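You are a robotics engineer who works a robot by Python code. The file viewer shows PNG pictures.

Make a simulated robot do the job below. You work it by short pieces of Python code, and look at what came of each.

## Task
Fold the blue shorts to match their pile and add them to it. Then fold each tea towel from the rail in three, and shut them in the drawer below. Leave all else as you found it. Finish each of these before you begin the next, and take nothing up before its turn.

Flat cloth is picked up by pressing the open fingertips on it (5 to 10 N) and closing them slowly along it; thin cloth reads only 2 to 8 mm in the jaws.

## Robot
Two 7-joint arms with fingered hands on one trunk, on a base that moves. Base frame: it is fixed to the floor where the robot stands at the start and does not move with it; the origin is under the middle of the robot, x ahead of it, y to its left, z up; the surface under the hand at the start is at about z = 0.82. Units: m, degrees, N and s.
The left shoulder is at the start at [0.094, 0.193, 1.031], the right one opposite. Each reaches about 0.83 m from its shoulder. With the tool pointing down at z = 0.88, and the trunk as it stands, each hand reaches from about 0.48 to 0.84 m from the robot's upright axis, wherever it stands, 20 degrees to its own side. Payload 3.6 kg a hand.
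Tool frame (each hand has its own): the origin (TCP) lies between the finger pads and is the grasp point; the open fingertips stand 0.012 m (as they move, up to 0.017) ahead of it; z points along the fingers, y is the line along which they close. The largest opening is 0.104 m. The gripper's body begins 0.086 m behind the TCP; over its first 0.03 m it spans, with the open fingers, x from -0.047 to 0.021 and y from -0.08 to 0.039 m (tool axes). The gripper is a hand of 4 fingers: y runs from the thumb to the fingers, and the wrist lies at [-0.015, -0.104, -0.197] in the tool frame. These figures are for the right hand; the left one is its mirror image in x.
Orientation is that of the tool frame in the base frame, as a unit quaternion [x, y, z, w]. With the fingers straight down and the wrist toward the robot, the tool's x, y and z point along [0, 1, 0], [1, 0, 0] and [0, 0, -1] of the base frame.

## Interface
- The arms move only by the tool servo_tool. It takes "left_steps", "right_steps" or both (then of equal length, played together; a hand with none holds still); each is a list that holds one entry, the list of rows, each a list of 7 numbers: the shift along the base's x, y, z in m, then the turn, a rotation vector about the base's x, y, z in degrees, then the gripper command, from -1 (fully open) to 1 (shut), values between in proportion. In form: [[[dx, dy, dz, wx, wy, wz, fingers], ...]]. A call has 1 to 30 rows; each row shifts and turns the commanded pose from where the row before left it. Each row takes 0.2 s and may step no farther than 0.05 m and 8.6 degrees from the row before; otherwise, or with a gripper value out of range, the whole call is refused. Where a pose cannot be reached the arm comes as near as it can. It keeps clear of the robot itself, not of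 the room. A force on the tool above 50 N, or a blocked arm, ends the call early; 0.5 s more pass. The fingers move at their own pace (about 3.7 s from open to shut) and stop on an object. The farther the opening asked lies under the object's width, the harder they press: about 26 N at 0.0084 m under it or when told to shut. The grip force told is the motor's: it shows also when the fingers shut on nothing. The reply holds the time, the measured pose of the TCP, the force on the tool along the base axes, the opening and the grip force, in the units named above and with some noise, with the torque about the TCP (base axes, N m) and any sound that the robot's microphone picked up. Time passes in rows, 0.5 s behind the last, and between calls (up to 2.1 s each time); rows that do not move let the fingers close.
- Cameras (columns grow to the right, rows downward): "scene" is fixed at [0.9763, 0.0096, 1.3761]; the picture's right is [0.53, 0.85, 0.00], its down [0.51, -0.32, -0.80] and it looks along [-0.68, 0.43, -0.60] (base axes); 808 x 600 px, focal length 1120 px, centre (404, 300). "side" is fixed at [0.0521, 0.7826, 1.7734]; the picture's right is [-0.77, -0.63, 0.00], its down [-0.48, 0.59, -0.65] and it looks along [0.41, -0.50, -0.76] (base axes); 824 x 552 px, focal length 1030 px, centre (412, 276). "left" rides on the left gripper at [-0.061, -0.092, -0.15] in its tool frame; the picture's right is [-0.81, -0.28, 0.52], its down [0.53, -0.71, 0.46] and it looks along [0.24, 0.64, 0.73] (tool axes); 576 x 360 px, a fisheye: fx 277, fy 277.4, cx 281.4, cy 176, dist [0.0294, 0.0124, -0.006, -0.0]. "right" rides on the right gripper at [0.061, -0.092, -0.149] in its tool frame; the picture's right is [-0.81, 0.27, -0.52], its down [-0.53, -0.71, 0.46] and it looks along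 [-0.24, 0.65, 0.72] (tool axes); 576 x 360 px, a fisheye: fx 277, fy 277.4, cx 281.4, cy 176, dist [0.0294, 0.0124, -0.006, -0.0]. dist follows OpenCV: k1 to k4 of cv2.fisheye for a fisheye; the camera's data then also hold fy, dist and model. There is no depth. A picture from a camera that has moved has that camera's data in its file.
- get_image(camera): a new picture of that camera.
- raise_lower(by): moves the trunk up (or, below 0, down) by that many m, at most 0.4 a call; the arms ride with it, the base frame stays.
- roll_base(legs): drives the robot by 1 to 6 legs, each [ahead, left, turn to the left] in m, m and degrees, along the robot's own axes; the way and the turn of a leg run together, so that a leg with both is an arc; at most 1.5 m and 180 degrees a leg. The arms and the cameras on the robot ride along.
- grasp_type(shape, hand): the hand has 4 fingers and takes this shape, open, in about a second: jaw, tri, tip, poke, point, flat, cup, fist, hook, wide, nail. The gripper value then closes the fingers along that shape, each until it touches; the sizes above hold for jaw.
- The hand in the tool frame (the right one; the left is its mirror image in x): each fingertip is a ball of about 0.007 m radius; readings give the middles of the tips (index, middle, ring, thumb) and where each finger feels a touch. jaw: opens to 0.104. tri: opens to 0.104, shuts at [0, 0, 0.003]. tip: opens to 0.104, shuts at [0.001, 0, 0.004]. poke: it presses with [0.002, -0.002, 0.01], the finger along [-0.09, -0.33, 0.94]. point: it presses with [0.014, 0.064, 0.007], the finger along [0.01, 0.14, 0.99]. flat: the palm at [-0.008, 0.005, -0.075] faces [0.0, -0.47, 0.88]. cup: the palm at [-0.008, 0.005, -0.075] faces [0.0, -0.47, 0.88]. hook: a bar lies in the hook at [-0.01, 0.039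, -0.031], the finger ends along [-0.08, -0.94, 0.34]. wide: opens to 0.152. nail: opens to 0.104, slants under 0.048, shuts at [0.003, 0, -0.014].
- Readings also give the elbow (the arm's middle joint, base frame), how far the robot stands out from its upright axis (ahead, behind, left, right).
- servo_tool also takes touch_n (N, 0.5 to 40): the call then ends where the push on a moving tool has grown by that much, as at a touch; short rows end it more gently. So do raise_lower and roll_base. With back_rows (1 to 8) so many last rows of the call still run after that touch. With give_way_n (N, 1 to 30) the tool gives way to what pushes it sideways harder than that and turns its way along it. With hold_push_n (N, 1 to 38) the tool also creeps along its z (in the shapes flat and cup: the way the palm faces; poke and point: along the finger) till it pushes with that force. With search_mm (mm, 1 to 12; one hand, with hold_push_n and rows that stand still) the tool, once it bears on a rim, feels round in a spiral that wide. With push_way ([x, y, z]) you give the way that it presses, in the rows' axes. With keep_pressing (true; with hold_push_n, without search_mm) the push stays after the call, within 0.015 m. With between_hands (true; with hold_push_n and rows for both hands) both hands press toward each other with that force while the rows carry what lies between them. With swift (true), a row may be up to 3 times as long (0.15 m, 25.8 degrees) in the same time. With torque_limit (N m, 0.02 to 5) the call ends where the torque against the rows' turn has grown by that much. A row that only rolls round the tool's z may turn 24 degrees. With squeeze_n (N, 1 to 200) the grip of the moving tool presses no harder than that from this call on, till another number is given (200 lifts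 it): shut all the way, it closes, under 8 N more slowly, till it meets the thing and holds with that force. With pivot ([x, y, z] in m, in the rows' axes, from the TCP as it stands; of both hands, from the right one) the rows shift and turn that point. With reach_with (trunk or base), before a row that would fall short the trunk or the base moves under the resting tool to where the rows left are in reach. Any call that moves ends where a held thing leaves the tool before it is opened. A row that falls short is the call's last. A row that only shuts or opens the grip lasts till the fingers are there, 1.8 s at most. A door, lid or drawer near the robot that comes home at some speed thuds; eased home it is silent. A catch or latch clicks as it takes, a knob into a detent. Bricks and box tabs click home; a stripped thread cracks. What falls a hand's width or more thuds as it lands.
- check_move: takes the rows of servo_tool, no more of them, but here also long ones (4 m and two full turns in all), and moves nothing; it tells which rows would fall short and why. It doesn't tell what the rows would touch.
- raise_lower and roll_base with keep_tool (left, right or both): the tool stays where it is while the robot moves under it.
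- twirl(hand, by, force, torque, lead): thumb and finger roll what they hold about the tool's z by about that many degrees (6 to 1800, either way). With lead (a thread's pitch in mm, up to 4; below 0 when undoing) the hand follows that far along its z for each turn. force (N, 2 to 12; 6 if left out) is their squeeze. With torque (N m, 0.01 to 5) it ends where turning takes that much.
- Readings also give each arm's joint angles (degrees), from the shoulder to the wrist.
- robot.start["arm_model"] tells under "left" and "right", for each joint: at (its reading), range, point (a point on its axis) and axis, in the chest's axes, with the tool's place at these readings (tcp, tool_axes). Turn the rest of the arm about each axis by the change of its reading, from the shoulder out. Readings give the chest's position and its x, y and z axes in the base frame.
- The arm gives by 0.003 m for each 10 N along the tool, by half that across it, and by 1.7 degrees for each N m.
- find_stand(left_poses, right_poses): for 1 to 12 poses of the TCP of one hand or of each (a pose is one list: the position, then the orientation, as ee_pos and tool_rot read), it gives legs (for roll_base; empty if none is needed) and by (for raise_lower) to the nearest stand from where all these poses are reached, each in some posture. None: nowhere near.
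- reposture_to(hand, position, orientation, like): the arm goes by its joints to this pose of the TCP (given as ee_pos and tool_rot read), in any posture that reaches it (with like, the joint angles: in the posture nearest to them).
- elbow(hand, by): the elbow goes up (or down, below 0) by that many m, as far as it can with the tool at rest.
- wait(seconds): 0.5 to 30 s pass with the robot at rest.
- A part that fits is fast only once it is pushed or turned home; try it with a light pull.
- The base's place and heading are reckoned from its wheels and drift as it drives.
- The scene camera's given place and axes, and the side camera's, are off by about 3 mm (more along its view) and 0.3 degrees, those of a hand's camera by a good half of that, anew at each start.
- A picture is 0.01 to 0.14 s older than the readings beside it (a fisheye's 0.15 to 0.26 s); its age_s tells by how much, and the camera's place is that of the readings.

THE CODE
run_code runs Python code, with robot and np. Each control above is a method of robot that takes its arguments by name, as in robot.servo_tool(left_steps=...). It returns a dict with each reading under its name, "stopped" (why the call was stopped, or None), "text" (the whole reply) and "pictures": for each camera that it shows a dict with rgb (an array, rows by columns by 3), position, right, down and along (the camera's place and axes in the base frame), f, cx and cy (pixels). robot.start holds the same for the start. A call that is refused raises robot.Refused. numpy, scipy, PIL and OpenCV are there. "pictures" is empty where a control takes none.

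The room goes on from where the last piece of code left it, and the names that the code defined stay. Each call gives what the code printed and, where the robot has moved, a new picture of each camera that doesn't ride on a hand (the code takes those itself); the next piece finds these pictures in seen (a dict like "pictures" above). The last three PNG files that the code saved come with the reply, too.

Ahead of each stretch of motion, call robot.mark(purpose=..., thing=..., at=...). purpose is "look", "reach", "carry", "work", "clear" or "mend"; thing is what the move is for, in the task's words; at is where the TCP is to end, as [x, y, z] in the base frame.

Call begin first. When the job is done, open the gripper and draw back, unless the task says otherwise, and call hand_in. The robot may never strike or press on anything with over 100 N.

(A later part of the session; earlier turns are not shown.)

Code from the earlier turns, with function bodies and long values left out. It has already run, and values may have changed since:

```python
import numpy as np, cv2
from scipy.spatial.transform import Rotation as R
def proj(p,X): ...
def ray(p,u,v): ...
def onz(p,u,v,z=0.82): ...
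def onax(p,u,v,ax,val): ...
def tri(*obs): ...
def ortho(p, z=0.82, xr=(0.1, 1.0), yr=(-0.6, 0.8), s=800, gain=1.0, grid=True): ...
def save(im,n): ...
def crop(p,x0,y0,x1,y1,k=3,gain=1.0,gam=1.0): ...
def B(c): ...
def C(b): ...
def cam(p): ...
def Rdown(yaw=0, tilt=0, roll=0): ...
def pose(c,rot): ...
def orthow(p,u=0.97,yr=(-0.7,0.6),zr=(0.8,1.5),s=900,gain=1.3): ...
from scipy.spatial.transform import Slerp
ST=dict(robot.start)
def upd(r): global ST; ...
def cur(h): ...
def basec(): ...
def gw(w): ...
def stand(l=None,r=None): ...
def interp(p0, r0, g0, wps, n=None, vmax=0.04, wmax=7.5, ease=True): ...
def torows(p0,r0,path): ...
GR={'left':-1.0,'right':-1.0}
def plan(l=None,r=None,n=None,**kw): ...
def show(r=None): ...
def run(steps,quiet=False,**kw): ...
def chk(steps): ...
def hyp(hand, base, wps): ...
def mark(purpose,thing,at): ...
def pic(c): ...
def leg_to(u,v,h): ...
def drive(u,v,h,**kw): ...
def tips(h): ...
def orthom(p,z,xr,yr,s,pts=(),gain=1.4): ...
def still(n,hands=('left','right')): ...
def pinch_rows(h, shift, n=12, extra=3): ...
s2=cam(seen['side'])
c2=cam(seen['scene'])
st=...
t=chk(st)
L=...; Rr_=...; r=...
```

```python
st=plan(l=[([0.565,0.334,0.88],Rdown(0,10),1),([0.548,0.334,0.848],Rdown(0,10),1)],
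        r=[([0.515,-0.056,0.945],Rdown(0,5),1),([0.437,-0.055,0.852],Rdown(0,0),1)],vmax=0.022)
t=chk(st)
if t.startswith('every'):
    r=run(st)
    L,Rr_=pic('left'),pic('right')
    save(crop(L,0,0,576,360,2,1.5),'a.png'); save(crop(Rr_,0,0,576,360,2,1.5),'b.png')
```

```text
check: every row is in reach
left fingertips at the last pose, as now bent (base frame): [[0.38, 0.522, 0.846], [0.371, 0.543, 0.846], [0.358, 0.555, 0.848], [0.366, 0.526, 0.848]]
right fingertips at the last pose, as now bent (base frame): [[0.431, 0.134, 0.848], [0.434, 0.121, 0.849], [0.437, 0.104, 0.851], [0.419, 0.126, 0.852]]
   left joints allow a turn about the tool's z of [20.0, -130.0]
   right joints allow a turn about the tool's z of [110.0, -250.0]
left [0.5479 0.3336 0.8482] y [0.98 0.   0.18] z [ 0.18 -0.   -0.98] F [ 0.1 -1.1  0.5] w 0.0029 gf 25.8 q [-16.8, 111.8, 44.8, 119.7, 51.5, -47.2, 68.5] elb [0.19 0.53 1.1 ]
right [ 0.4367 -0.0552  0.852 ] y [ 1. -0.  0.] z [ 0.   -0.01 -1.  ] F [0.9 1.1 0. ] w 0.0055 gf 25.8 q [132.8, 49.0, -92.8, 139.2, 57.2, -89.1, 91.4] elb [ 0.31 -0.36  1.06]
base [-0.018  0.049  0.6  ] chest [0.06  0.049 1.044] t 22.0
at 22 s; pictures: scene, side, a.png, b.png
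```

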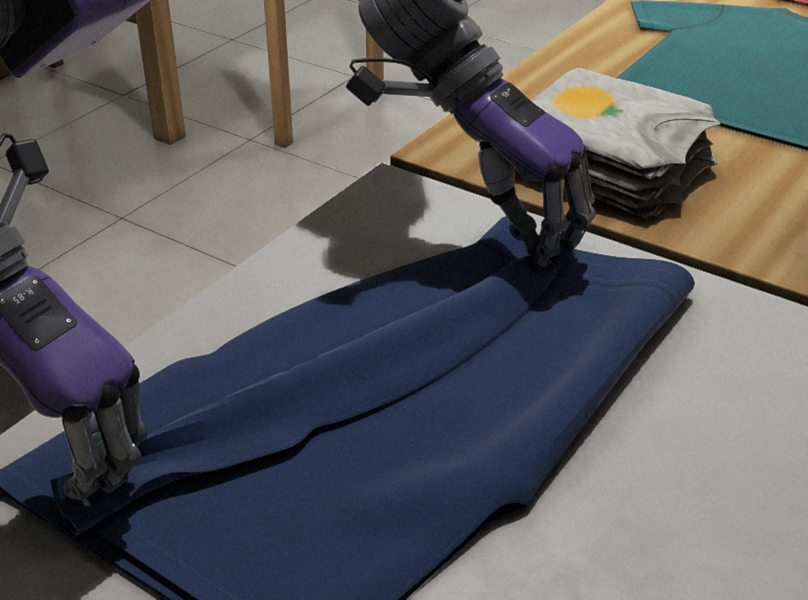

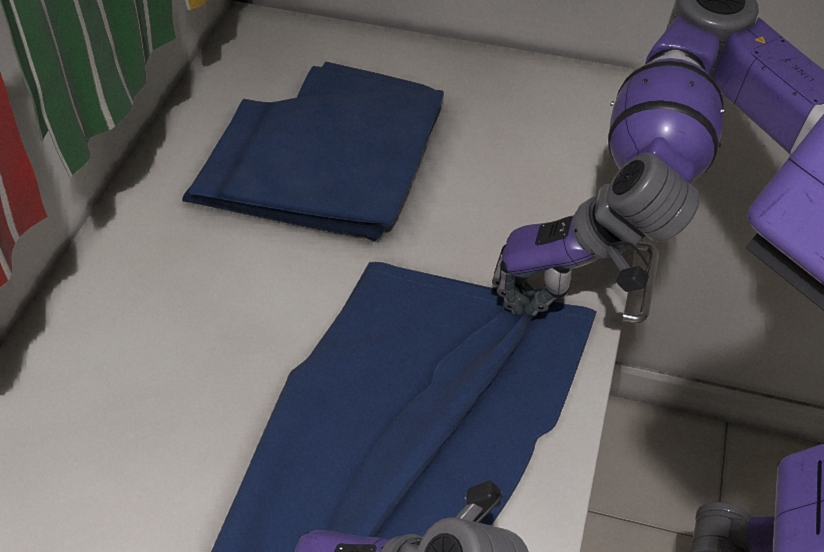

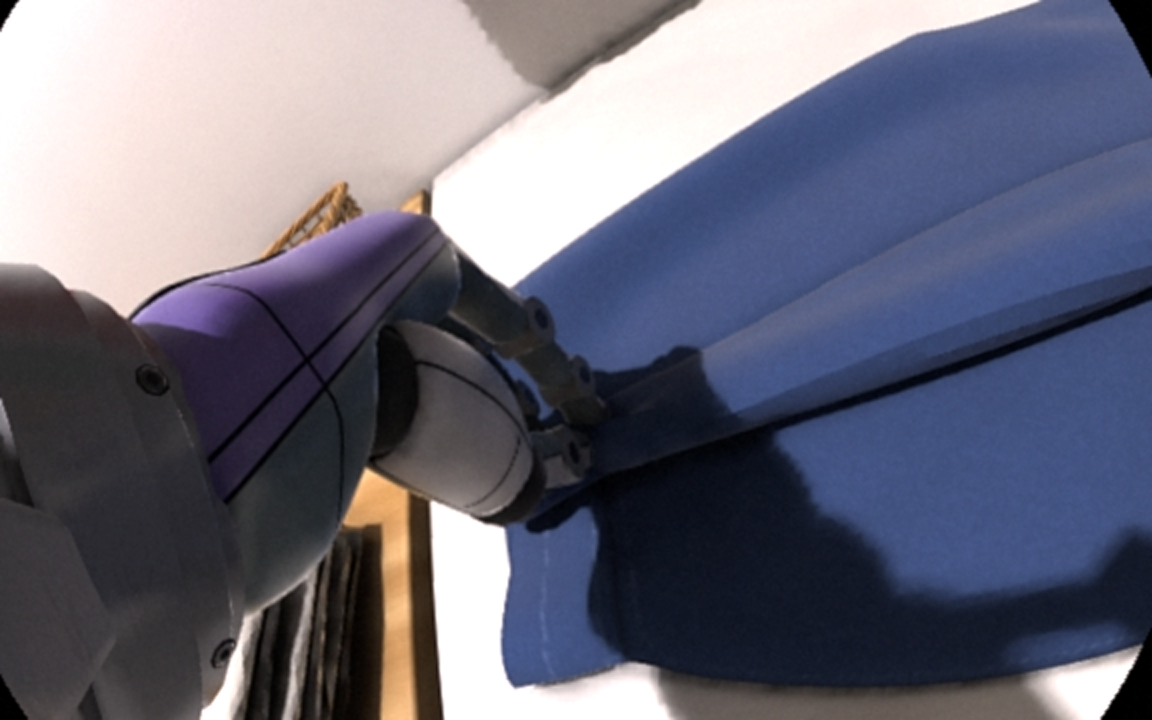

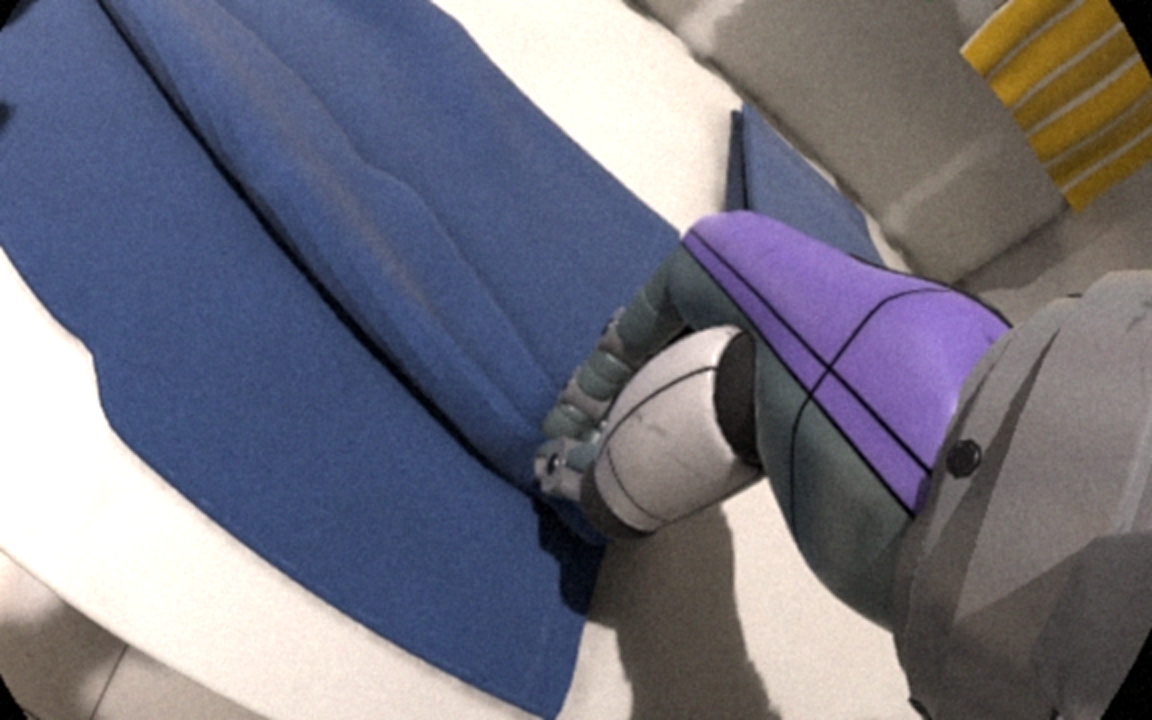

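```python
mark('clear','blue shorts, let the folded edge go',[0.39,-0.055,0.92])
def rows_from(h,wps,ns):
    # piecewise-linear rows with given row counts
    p0,r0=cur(h); g0=GR[h]; path=[]; pa,ra,ga=p0,r0,g0
    for (p,q,g_),n in zip(wps,ns):
        sl=Slerp([0,1],R.concatenate([ra,q]))
        for i in range(1,n+1): path.append((pa+(np.array(p)-pa)*i/n,sl(i/n),ga+(g_-ga)*i/n))
        pa,ra,ga=np.array(p,float),q,g_
    return [torows(p0,r0,path)]
st={'left_steps':rows_from('left',[([0.535,0.334,0.85],Rdown(0,4),gw(0.03)),([0.485,0.334,0.858],Rdown(0,-4),gw(0.05)),([0.47,0.334,0.92],Rdown(0,-4),gw(0.06))],[5,5,4]),
    'right_steps':rows_from('right',[([0.424,-0.055,0.853],Rdown(0,-5),gw(0.03)),([0.38,-0.055,0.86],Rdown(0,-17),gw(0.05)),([0.38,-0.055,0.92],Rdown(0,-17),gw(0.06))],[5,5,4])}
t=chk(st)
if t.startswith('every'):
    r=run(st)
    L,Rr_=pic('left'),pic('right')
    save(crop(L,0,0,576,360,2,1.5),'a.png'); save(crop(Rr_,0,0,576,360,2,1.5),'b.png')
```

```text
check: every row is in reach
left fingertips at the last pose, as now bent (base frame): [[0.308, 0.491, 0.915], [0.299, 0.511, 0.915], [0.287, 0.524, 0.919], [0.295, 0.496, 0.92]]
right fingertips at the last pose, as now bent (base frame): [[0.378, 0.11, 0.913], [0.381, 0.097, 0.915], [0.385, 0.081, 0.918], [0.368, 0.103, 0.921]]
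   left joints allow a turn about the tool's z of [180.0, -130.0]
   right joints allow a turn about the tool's z of [120.0, -230.0]
left [0.4692 0.3339 0.9195] y [ 1.   -0.   -0.07] z [-0.07 -0.   -1.  ] F [-0.  -0.1 -0.1] w 0.059 gf 0.1 q [1.6, 107.9, 46.0, 123.7, 83.2, -67.0, 49.6] elb [0.15 0.53 1.12]
right [ 0.3797 -0.0554  0.9201] y [ 0.96 -0.   -0.29] z [-0.29  0.   -0.96] F [-0.3  0.7 -0.2] w 0.0583 gf 0.1 q [142.8, 48.4, -83.3, 133.8, 91.1, -94.6, 86.0] elb [ 0.3  -0.36  1.1 ]
base [-0.018  0.049  0.6  ] chest [0.061 0.049 1.043] t 25.4
at 25 s; pictures: scene, side, a.png, b.png
```

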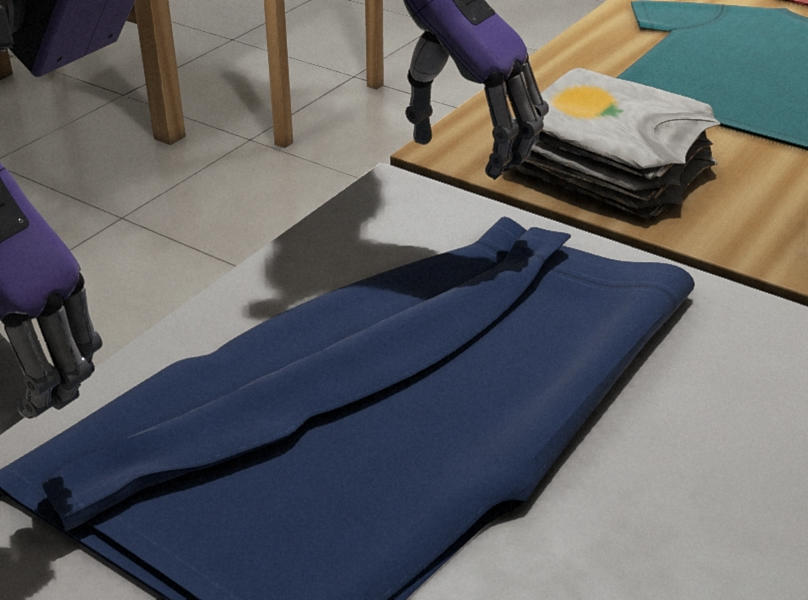

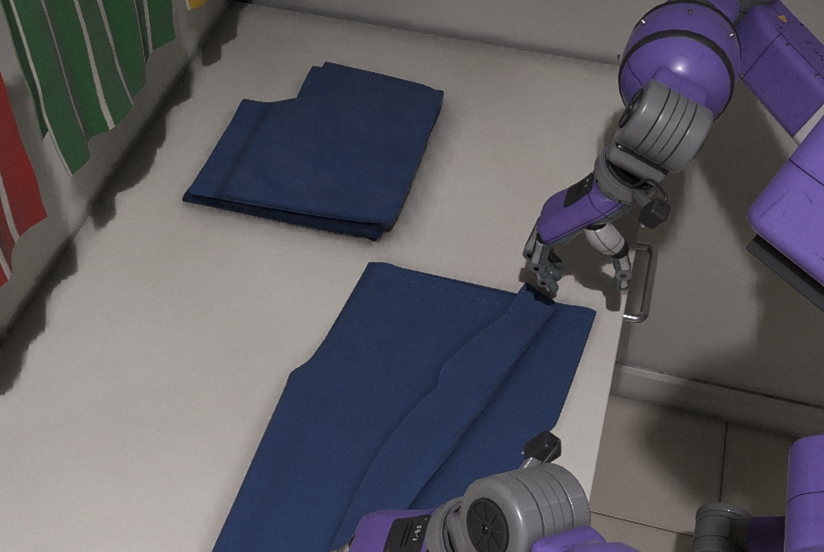

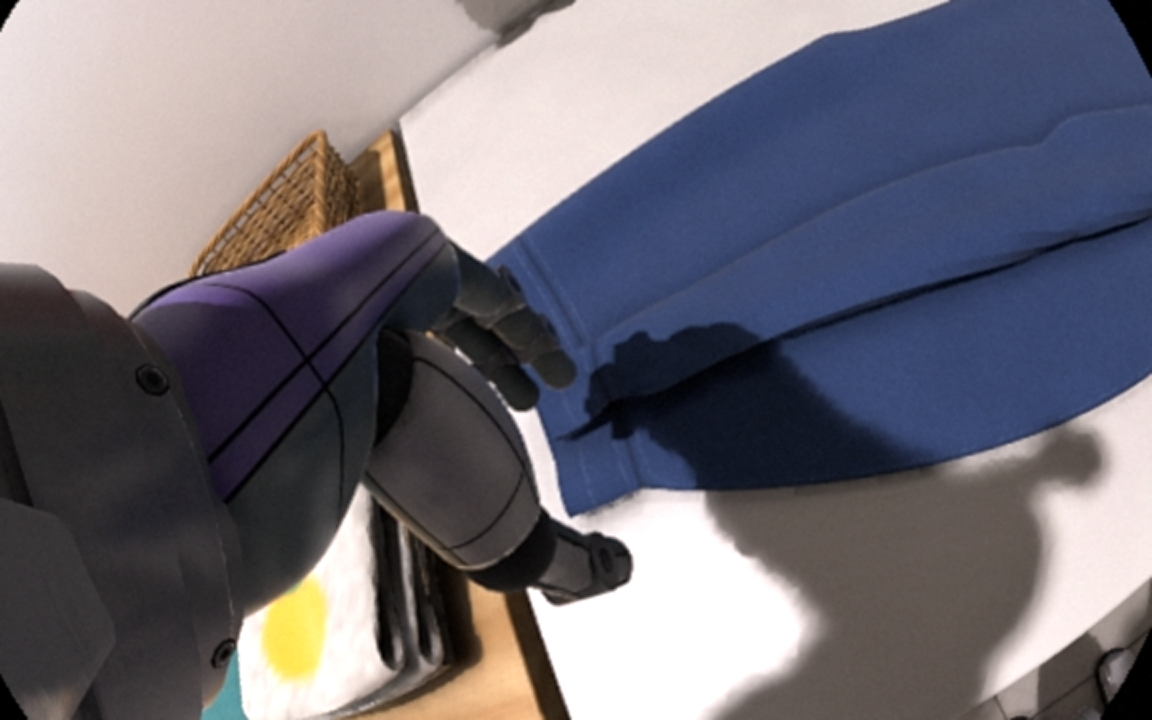

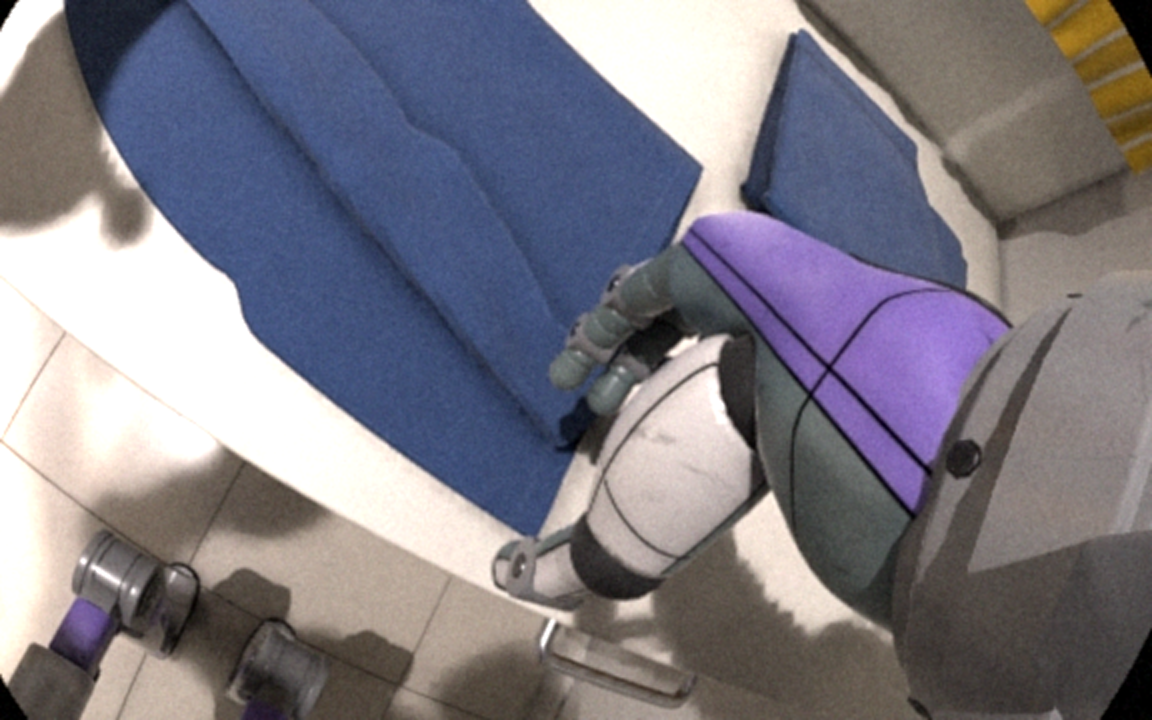

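```python
s2=cam(seen['side']); c2=cam(seen['scene'])
xr=(0.3,0.75); yr=(-0.2,0.45)
save(np.vstack([np.hstack([ortho(c2,z=0.838,xr=xr,yr=yr,s=1200,gain=2),ortho(s2,z=0.838,xr=xr,yr=yr,s=1200,gain=2)]),
 np.hstack([ortho(L,z=0.838,xr=xr,yr=yr,s=1200,gain=1.7),ortho(Rr_,z=0.838,xr=xr,yr=yr,s=1200,gain=1.7)])]),'a.png')
save(crop(c2,0,180,720,600,2,2.4),'b.png')
print('notch',tri((c2,306,419),(s2,443,367),(Rr_,204,62),(L,523,71)))
print('hem corner',tri((c2,66,530),(s2,524,286)))
print('waist corner',tri((c2,570,234),(L,262,183)))
```

```text
notch (array([0.5095, 0.0598, 0.8442]), [[-1.3, -10.0], [-3.8, 13.8], [9.4, 4.6], [3.6, -5.6]])
hem corner (array([ 0.4474, -0.1068,  0.8346]), [[0.3, 0.2], [0.2, -0.1]])
waist corner (array([0.5645, 0.3646, 0.8491]), [[3.4, -3.1], [3.6, 0.9]])
at 25 s; pictures: a.png, b.png
```

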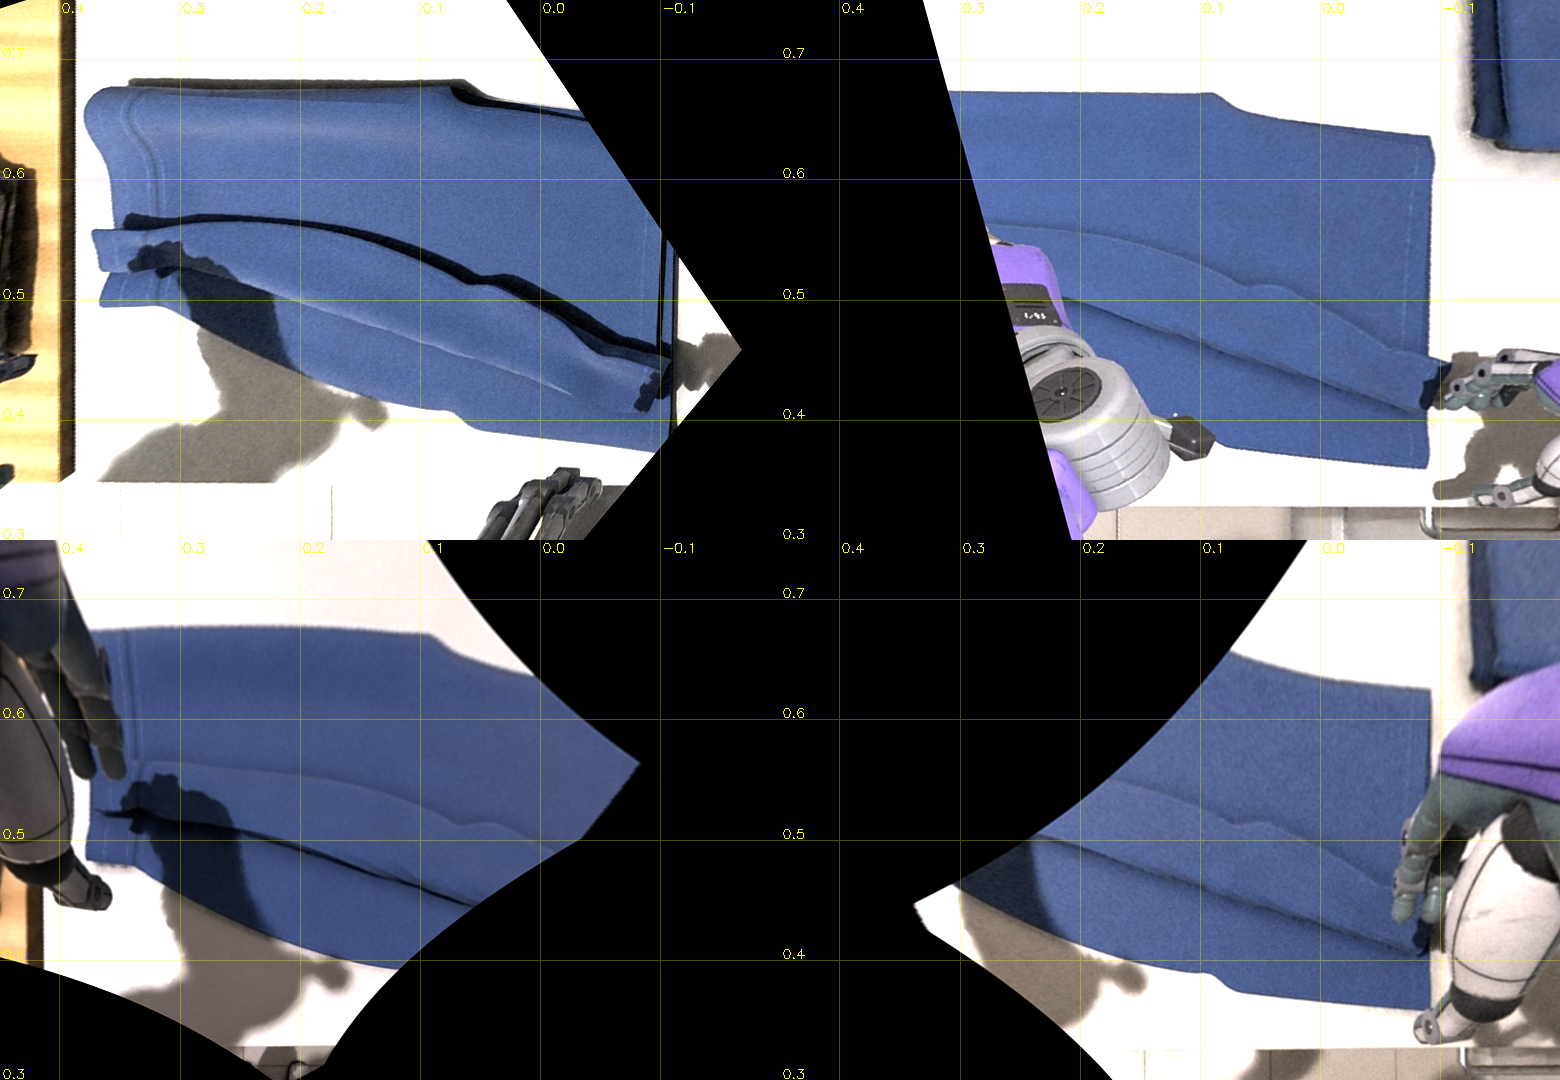

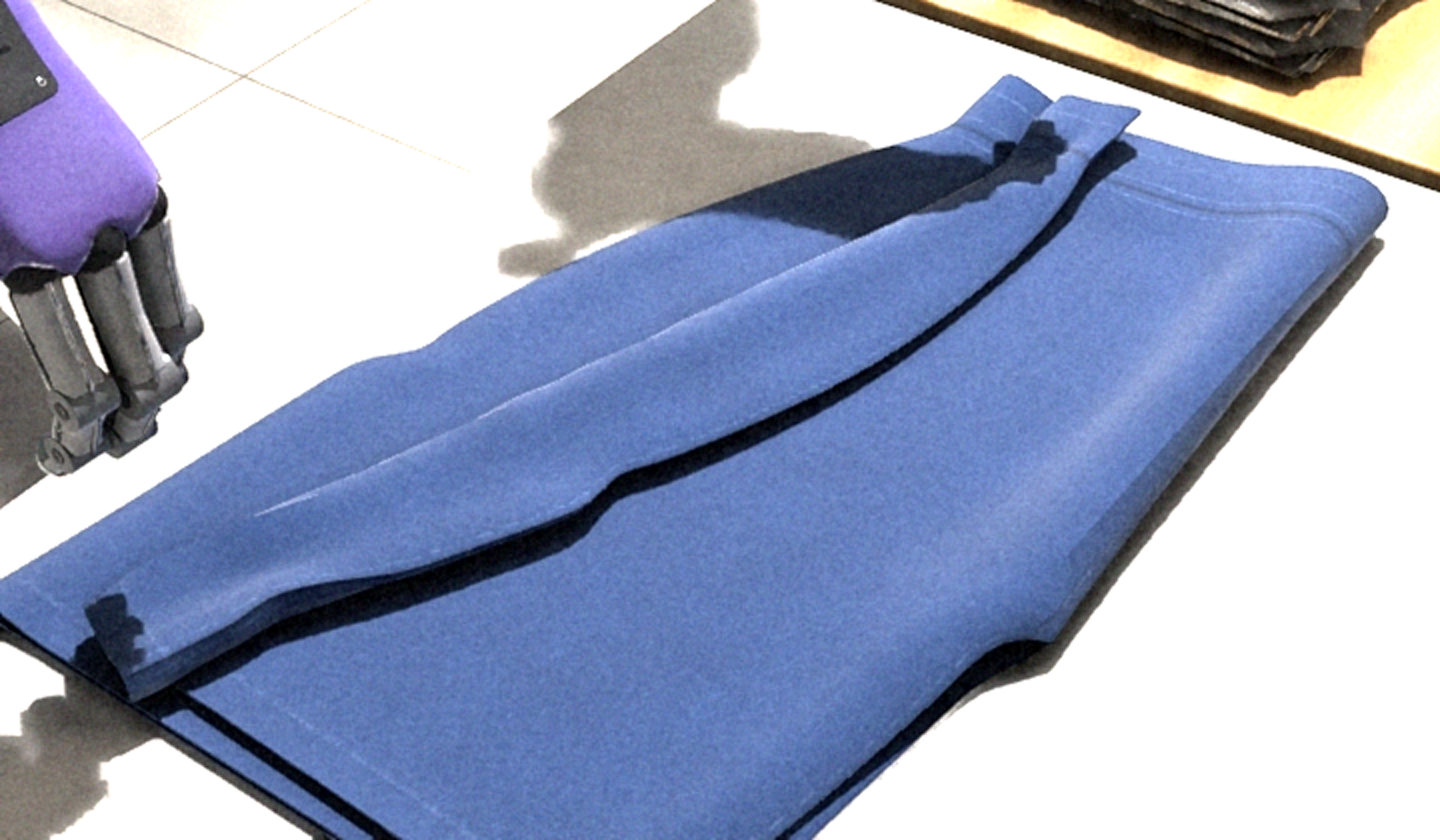

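```python
mark('mend','blue shorts, roll out the curled side edge',[0.33,0.05,0.855])
g6=gw(0.06)
st=plan(l=[([0.535,0.26,0.895],Rdown(0,-20),g6),([0.558,0.24,0.8575],Rdown(0,-22),g6)],
        r=[([0.47,0.0,0.895],Rdown(0,-21),g6),([0.495,0.018,0.856],Rdown(0,-22),g6)],vmax=0.025)
print(hyp('right',basec(),[([0.495,0.018,0.856],Rdown(0,-22)),([0.4,0.04,0.856],Rdown(0,-22)),([0.325,0.055,0.856],Rdown(0,-24)),([0.325,0.055,0.9],Rdown(0,-24))]))
print(hyp('left',basec(),[([0.558,0.24,0.856],Rdown(0,-22)),([0.385,0.28,0.856],Rdown(0,-22)),([0.385,0.28,0.9],Rdown(0,-22))]))
t=chk(st)
```

```text
every row is in reach
right fingertips at the last pose, as now bent (base frame): [[0.301, 0.201, 0.882], [0.309, 0.186, 0.881], [0.316, 0.172, 0.884], [0.242, 0.168, 0.913]]
every row is in reach
left fingertips at the last pose, as now bent (base frame): [[0.271, 0.421, 0.883], [0.264, 0.436, 0.883], [0.258, 0.452, 0.887], [0.205, 0.398, 0.912]]
check: every row is in reach
left fingertips at the last pose, as now bent (base frame): [[0.445, 0.455, 0.84], [0.438, 0.47, 0.84], [0.433, 0.486, 0.844], [0.38, 0.432, 0.87]]
right fingertips at the last pose, as now bent (base frame): [[0.472, 0.237, 0.839], [0.479, 0.221, 0.839], [0.487, 0.207, 0.841], [0.412, 0.203, 0.868]]
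at 25 s; pictures: scene, side
```

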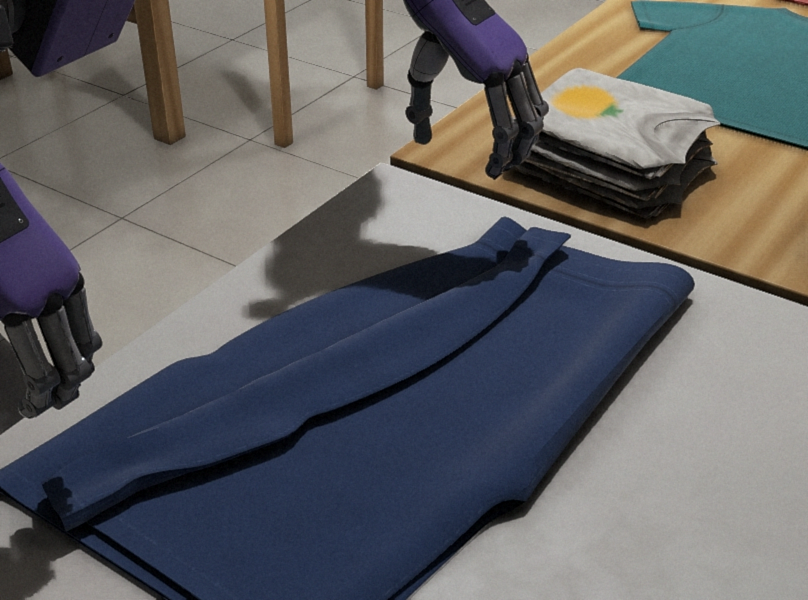

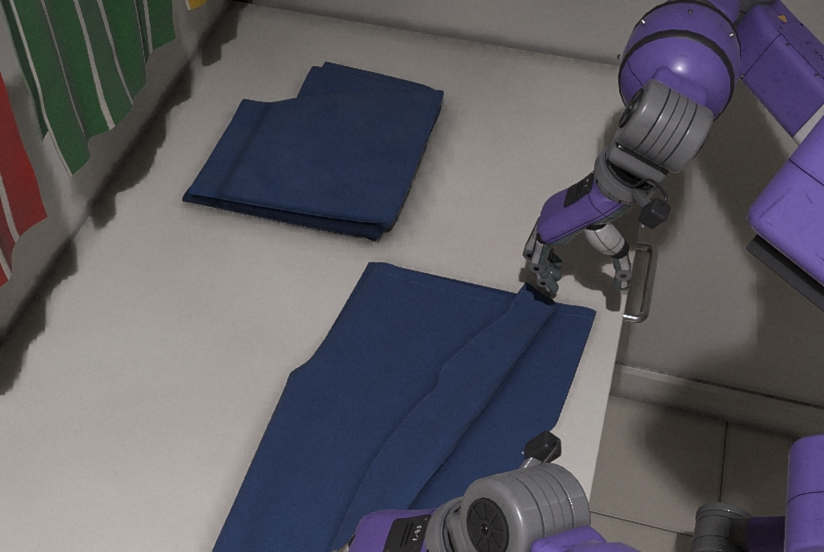

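```python
r=run(st,quiet=True)
print(tips('left').round(3),tips('right').round(3),C(ST['left_force']).round(1),C(ST['right_force']).round(1))
c3=pic('scene'); save(crop(c3,0,180,720,600,2,2.2),'a.png')
st=plan(l=[([0.495,0.255,0.8565],Rdown(0,-22),g6)],r=[([0.432,0.033,0.8555],Rdown(0,-22),g6)],n=6)
r=run(st)
c3=pic('scene'); save(crop(c3,0,180,720,600,2,2.2),'b.png')
```

```text
[[0.592 0.235 0.84 ]
 [0.592 0.251 0.84 ]
 [0.593 0.269 0.844]
 [0.522 0.24  0.869]] [[ 0.527  0.024  0.839]
 [ 0.528  0.007  0.838]
 [ 0.529 -0.008  0.841]
 [ 0.458  0.018  0.868]] [0.1 0.5 0.1] [-0.6  0.3  0.1]
   left joints allow a turn about the tool's z of [120.0, -60.0]
   right joints allow a turn about the tool's z of [130.0, -180.0]
left [0.496  0.2549 0.8574] y [ 0.93  0.   -0.38] z [-0.38 -0.   -0.93] F [ 0.7  0.3 -0.7] w 0.0593 gf 0.0 q [-19.2, 131.5, 53.2, 107.3, 96.8, -65.6, 52.6] elb [0.27 0.46 1.15]
right [0.4321 0.0337 0.856 ] y [ 0.93 -0.   -0.37] z [-0.37  0.   -0.93] F [0. 0. 0.] w 0.0586 gf 0.1 q [134.3, 29.2, -90.2, 115.4, 82.8, -89.4, 86.8] elb [ 0.36 -0.27  1.07]
base [-0.018  0.049  0.6  ] chest [0.06  0.049 1.044] t 29.5
at 30 s; pictures: scene, side, a.png, b.png
```

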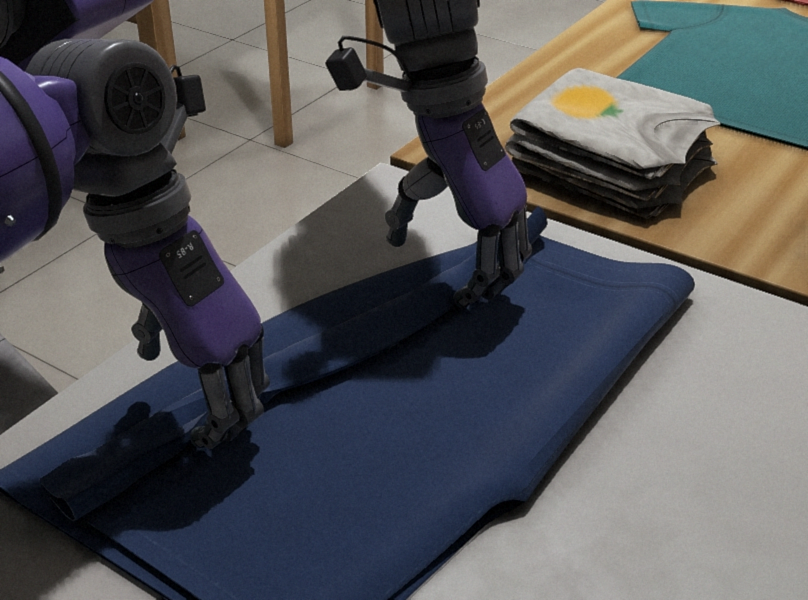

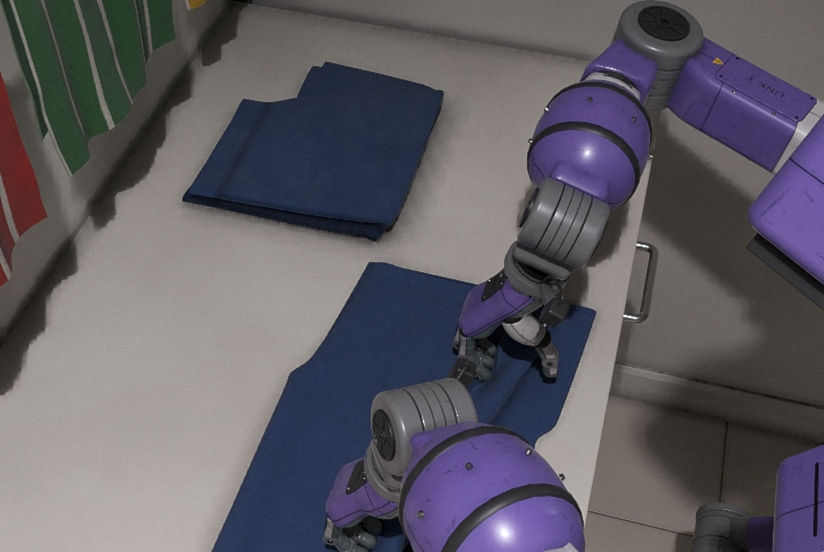

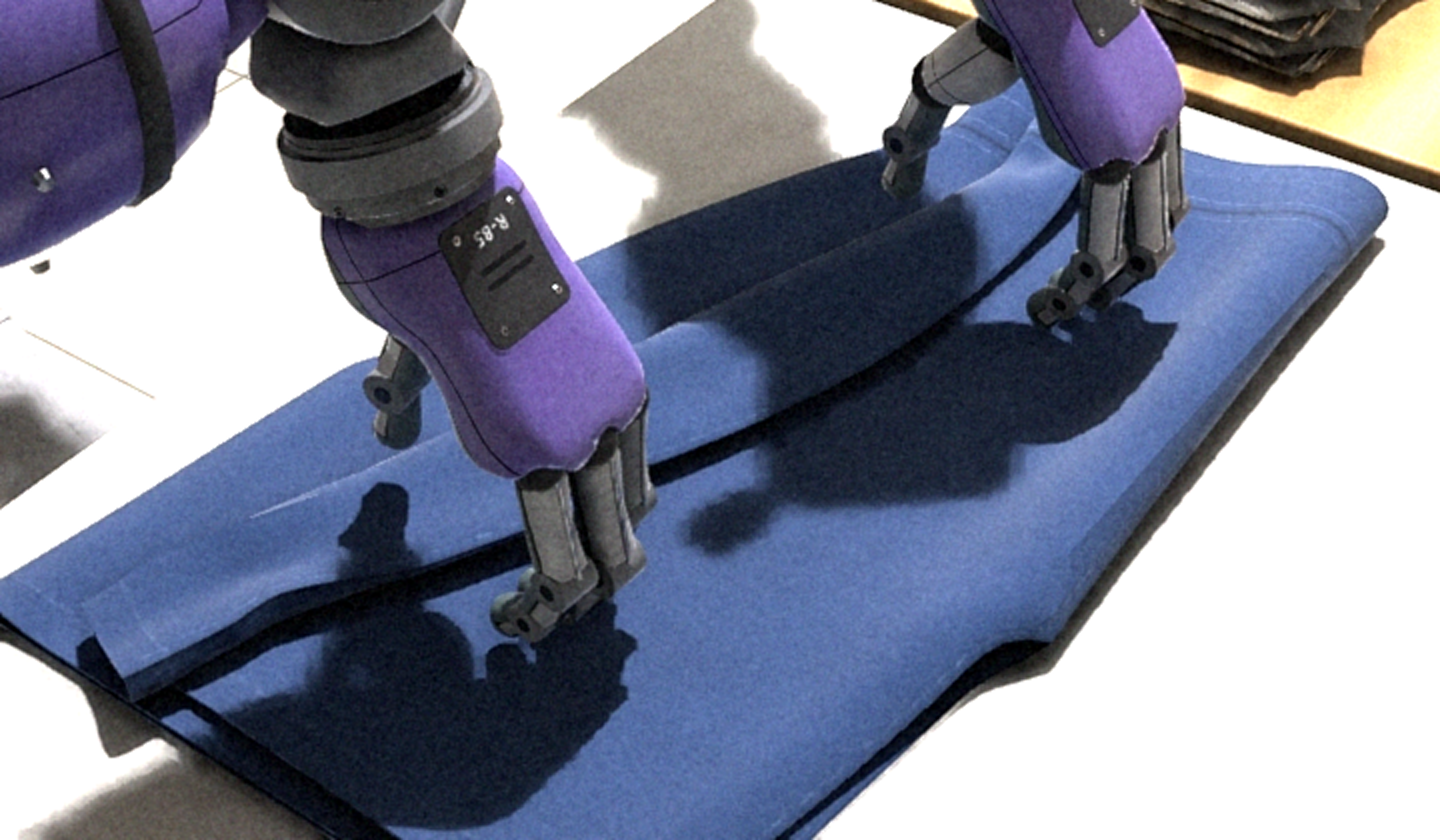

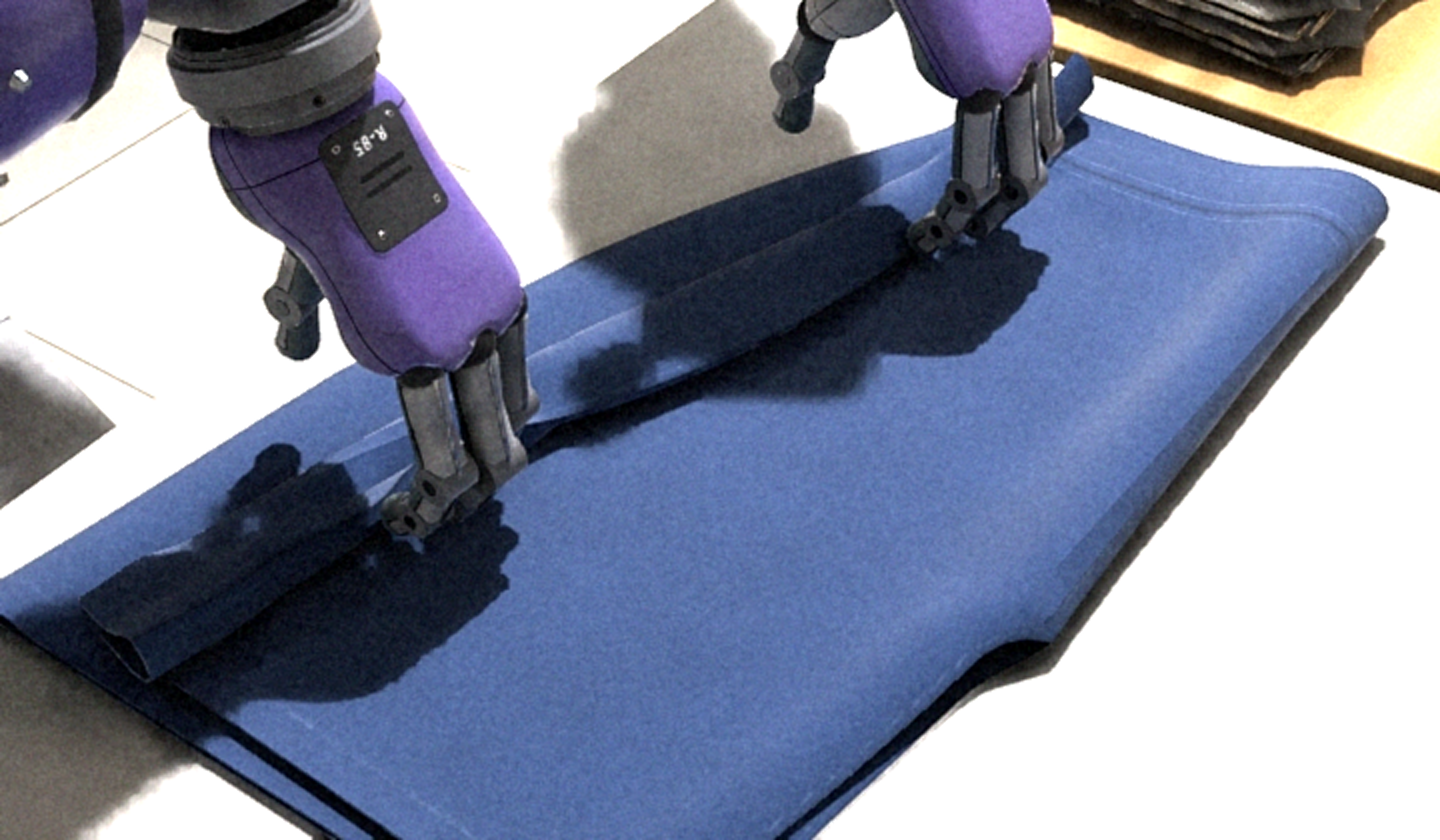

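```python
st=plan(l=[([0.44,0.268,0.855],Rdown(0,-22),g6),([0.385,0.281,0.855],Rdown(0,-22),g6),([0.375,0.284,0.89],Rdown(0,-22),g6)],
        r=[([0.38,0.044,0.854],Rdown(0,-22),g6),([0.327,0.055,0.8555],Rdown(0,-24),g6),([0.322,0.056,0.89],Rdown(0,-24),g6)],vmax=0.014)
t=chk(st)
r=run(st)
c3=pic('scene'); save(crop(c3,0,180,720,600,2,2.2),'b.png')
```

```text
check: every row is in reach
left fingertips at the last pose, as now bent (base frame): [[0.259, 0.42, 0.872], [0.252, 0.435, 0.872], [0.246, 0.451, 0.876], [0.193, 0.397, 0.901]]
right fingertips at the last pose, as now bent (base frame): [[0.298, 0.2, 0.871], [0.305, 0.185, 0.871], [0.313, 0.171, 0.874], [0.239, 0.167, 0.902]]
   left joints allow a turn about the tool's z of [190.0, -110.0]
   right joints allow a turn about the tool's z of [120.0, -250.0]
left [0.3737 0.2843 0.8896] y [ 0.93 -0.   -0.37] z [-0.37 -0.   -0.93] F [ 0.4  0.6 -0.7] w 0.0593 gf 0.0 q [-3.4, 110.9, 50.9, 133.1, 95.2, -77.6, 58.8] elb [0.17 0.53 1.12]
right [0.3216 0.0559 0.8897] y [ 0.91 -0.   -0.41] z [-0.41  0.   -0.91] F [-0.3  0.3 -0.1] w 0.0588 gf 0.1 q [138.2, 24.2, -83.7, 130.7, 93.4, -95.1, 107.2] elb [ 0.37 -0.24  1.1 ]
base [-0.018  0.049  0.6  ] chest [0.06  0.049 1.045] t 33.0
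at 33 s; pictures: scene, side, b.png
```

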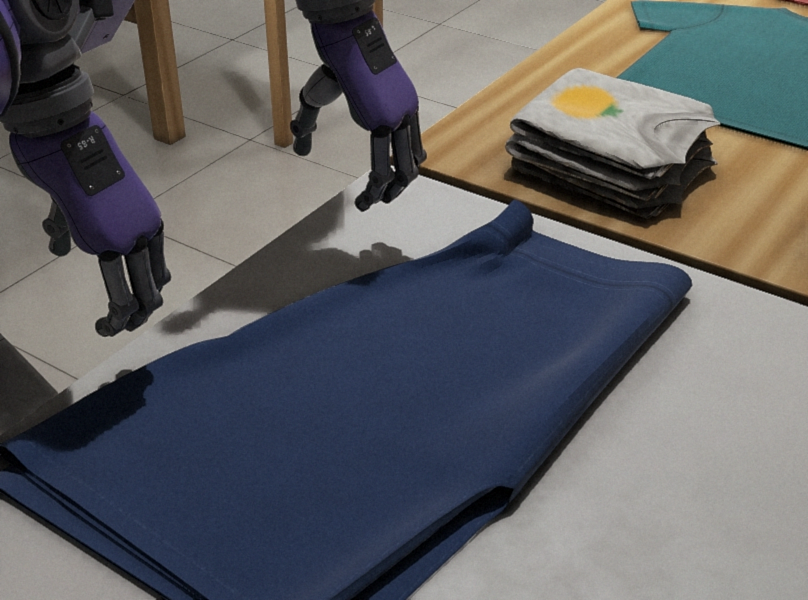

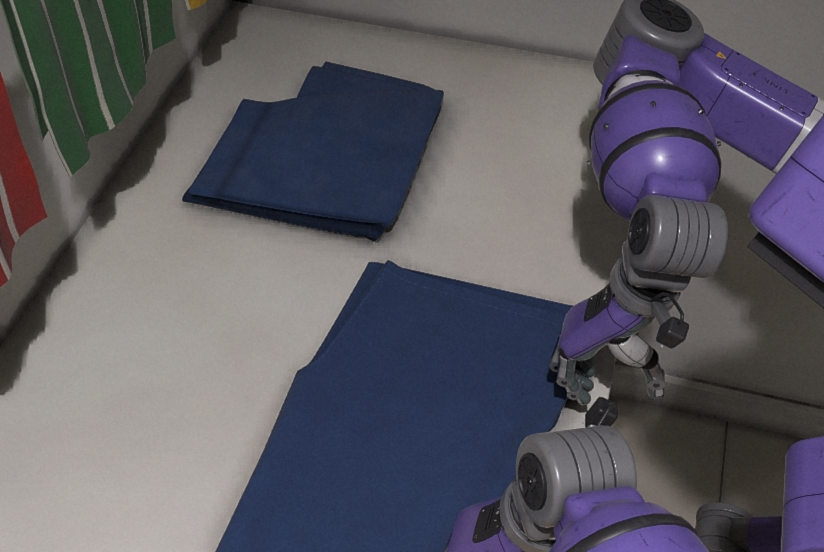

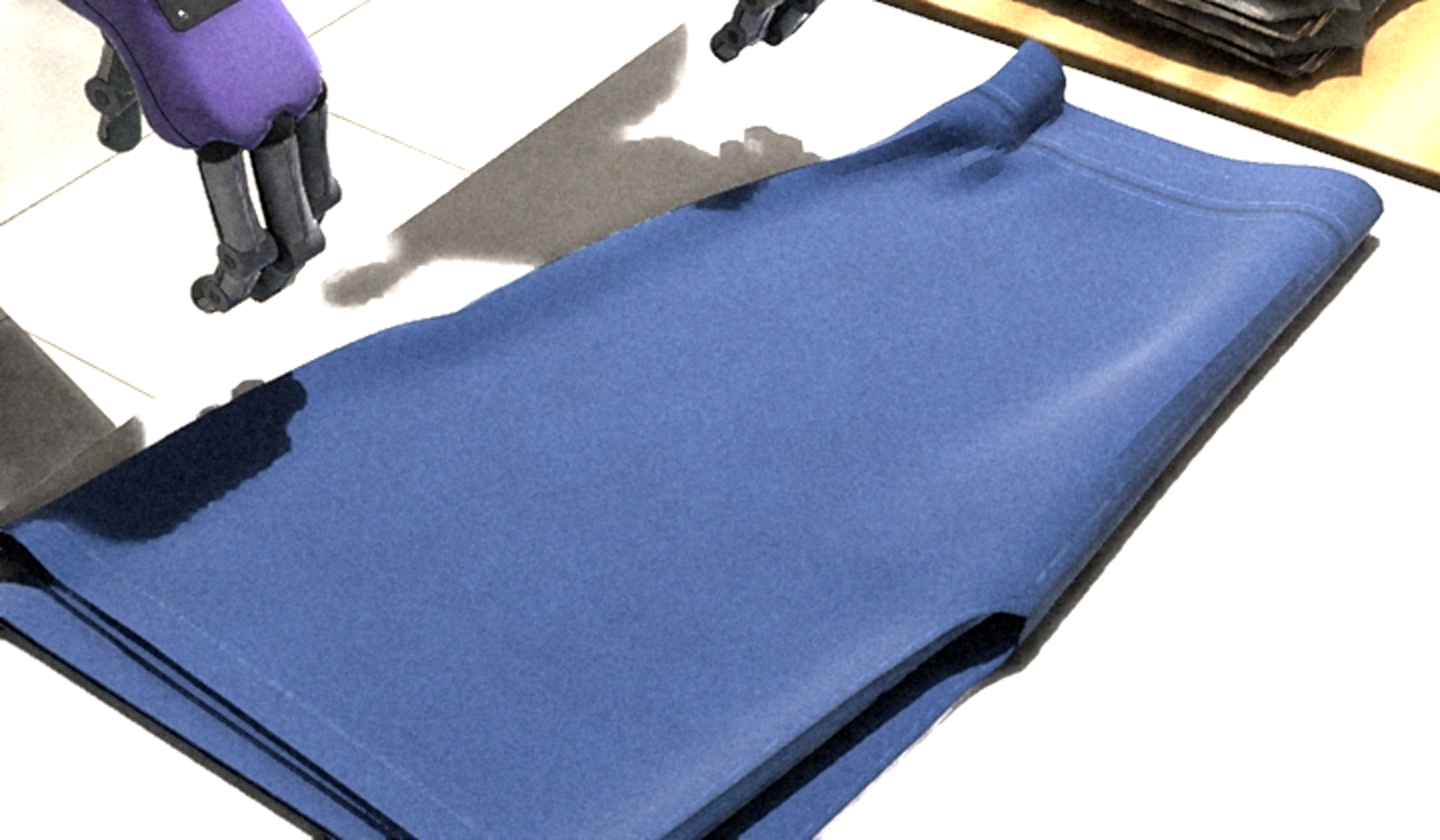

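```python
L,Rr_=pic('left'),pic('right'); s2=pic('side'); c2=pic('scene')
xr=(0.3,0.75); yr=(-0.2,0.45)
save(np.vstack([np.hstack([ortho(c2,z=0.83,xr=xr,yr=yr,s=1200,gain=2),ortho(s2,z=0.83,xr=xr,yr=yr,s=1200,gain=2)]),
 np.hstack([ortho(L,z=0.83,xr=xr,yr=yr,s=1200,gain=1.7),ortho(Rr_,z=0.83,xr=xr,yr=yr,s=1200,gain=1.7)])]),'a.png')
save(np.vstack([crop(L,0,0,576,360,2,1.7),crop(Rr_,0,0,576,360,2,1.7)]),'b.png')
save(crop(c2,400,170,720,340,4,2.6),'c.png')
```

```text
at 33 s; pictures: a.png, b.png, c.png
```

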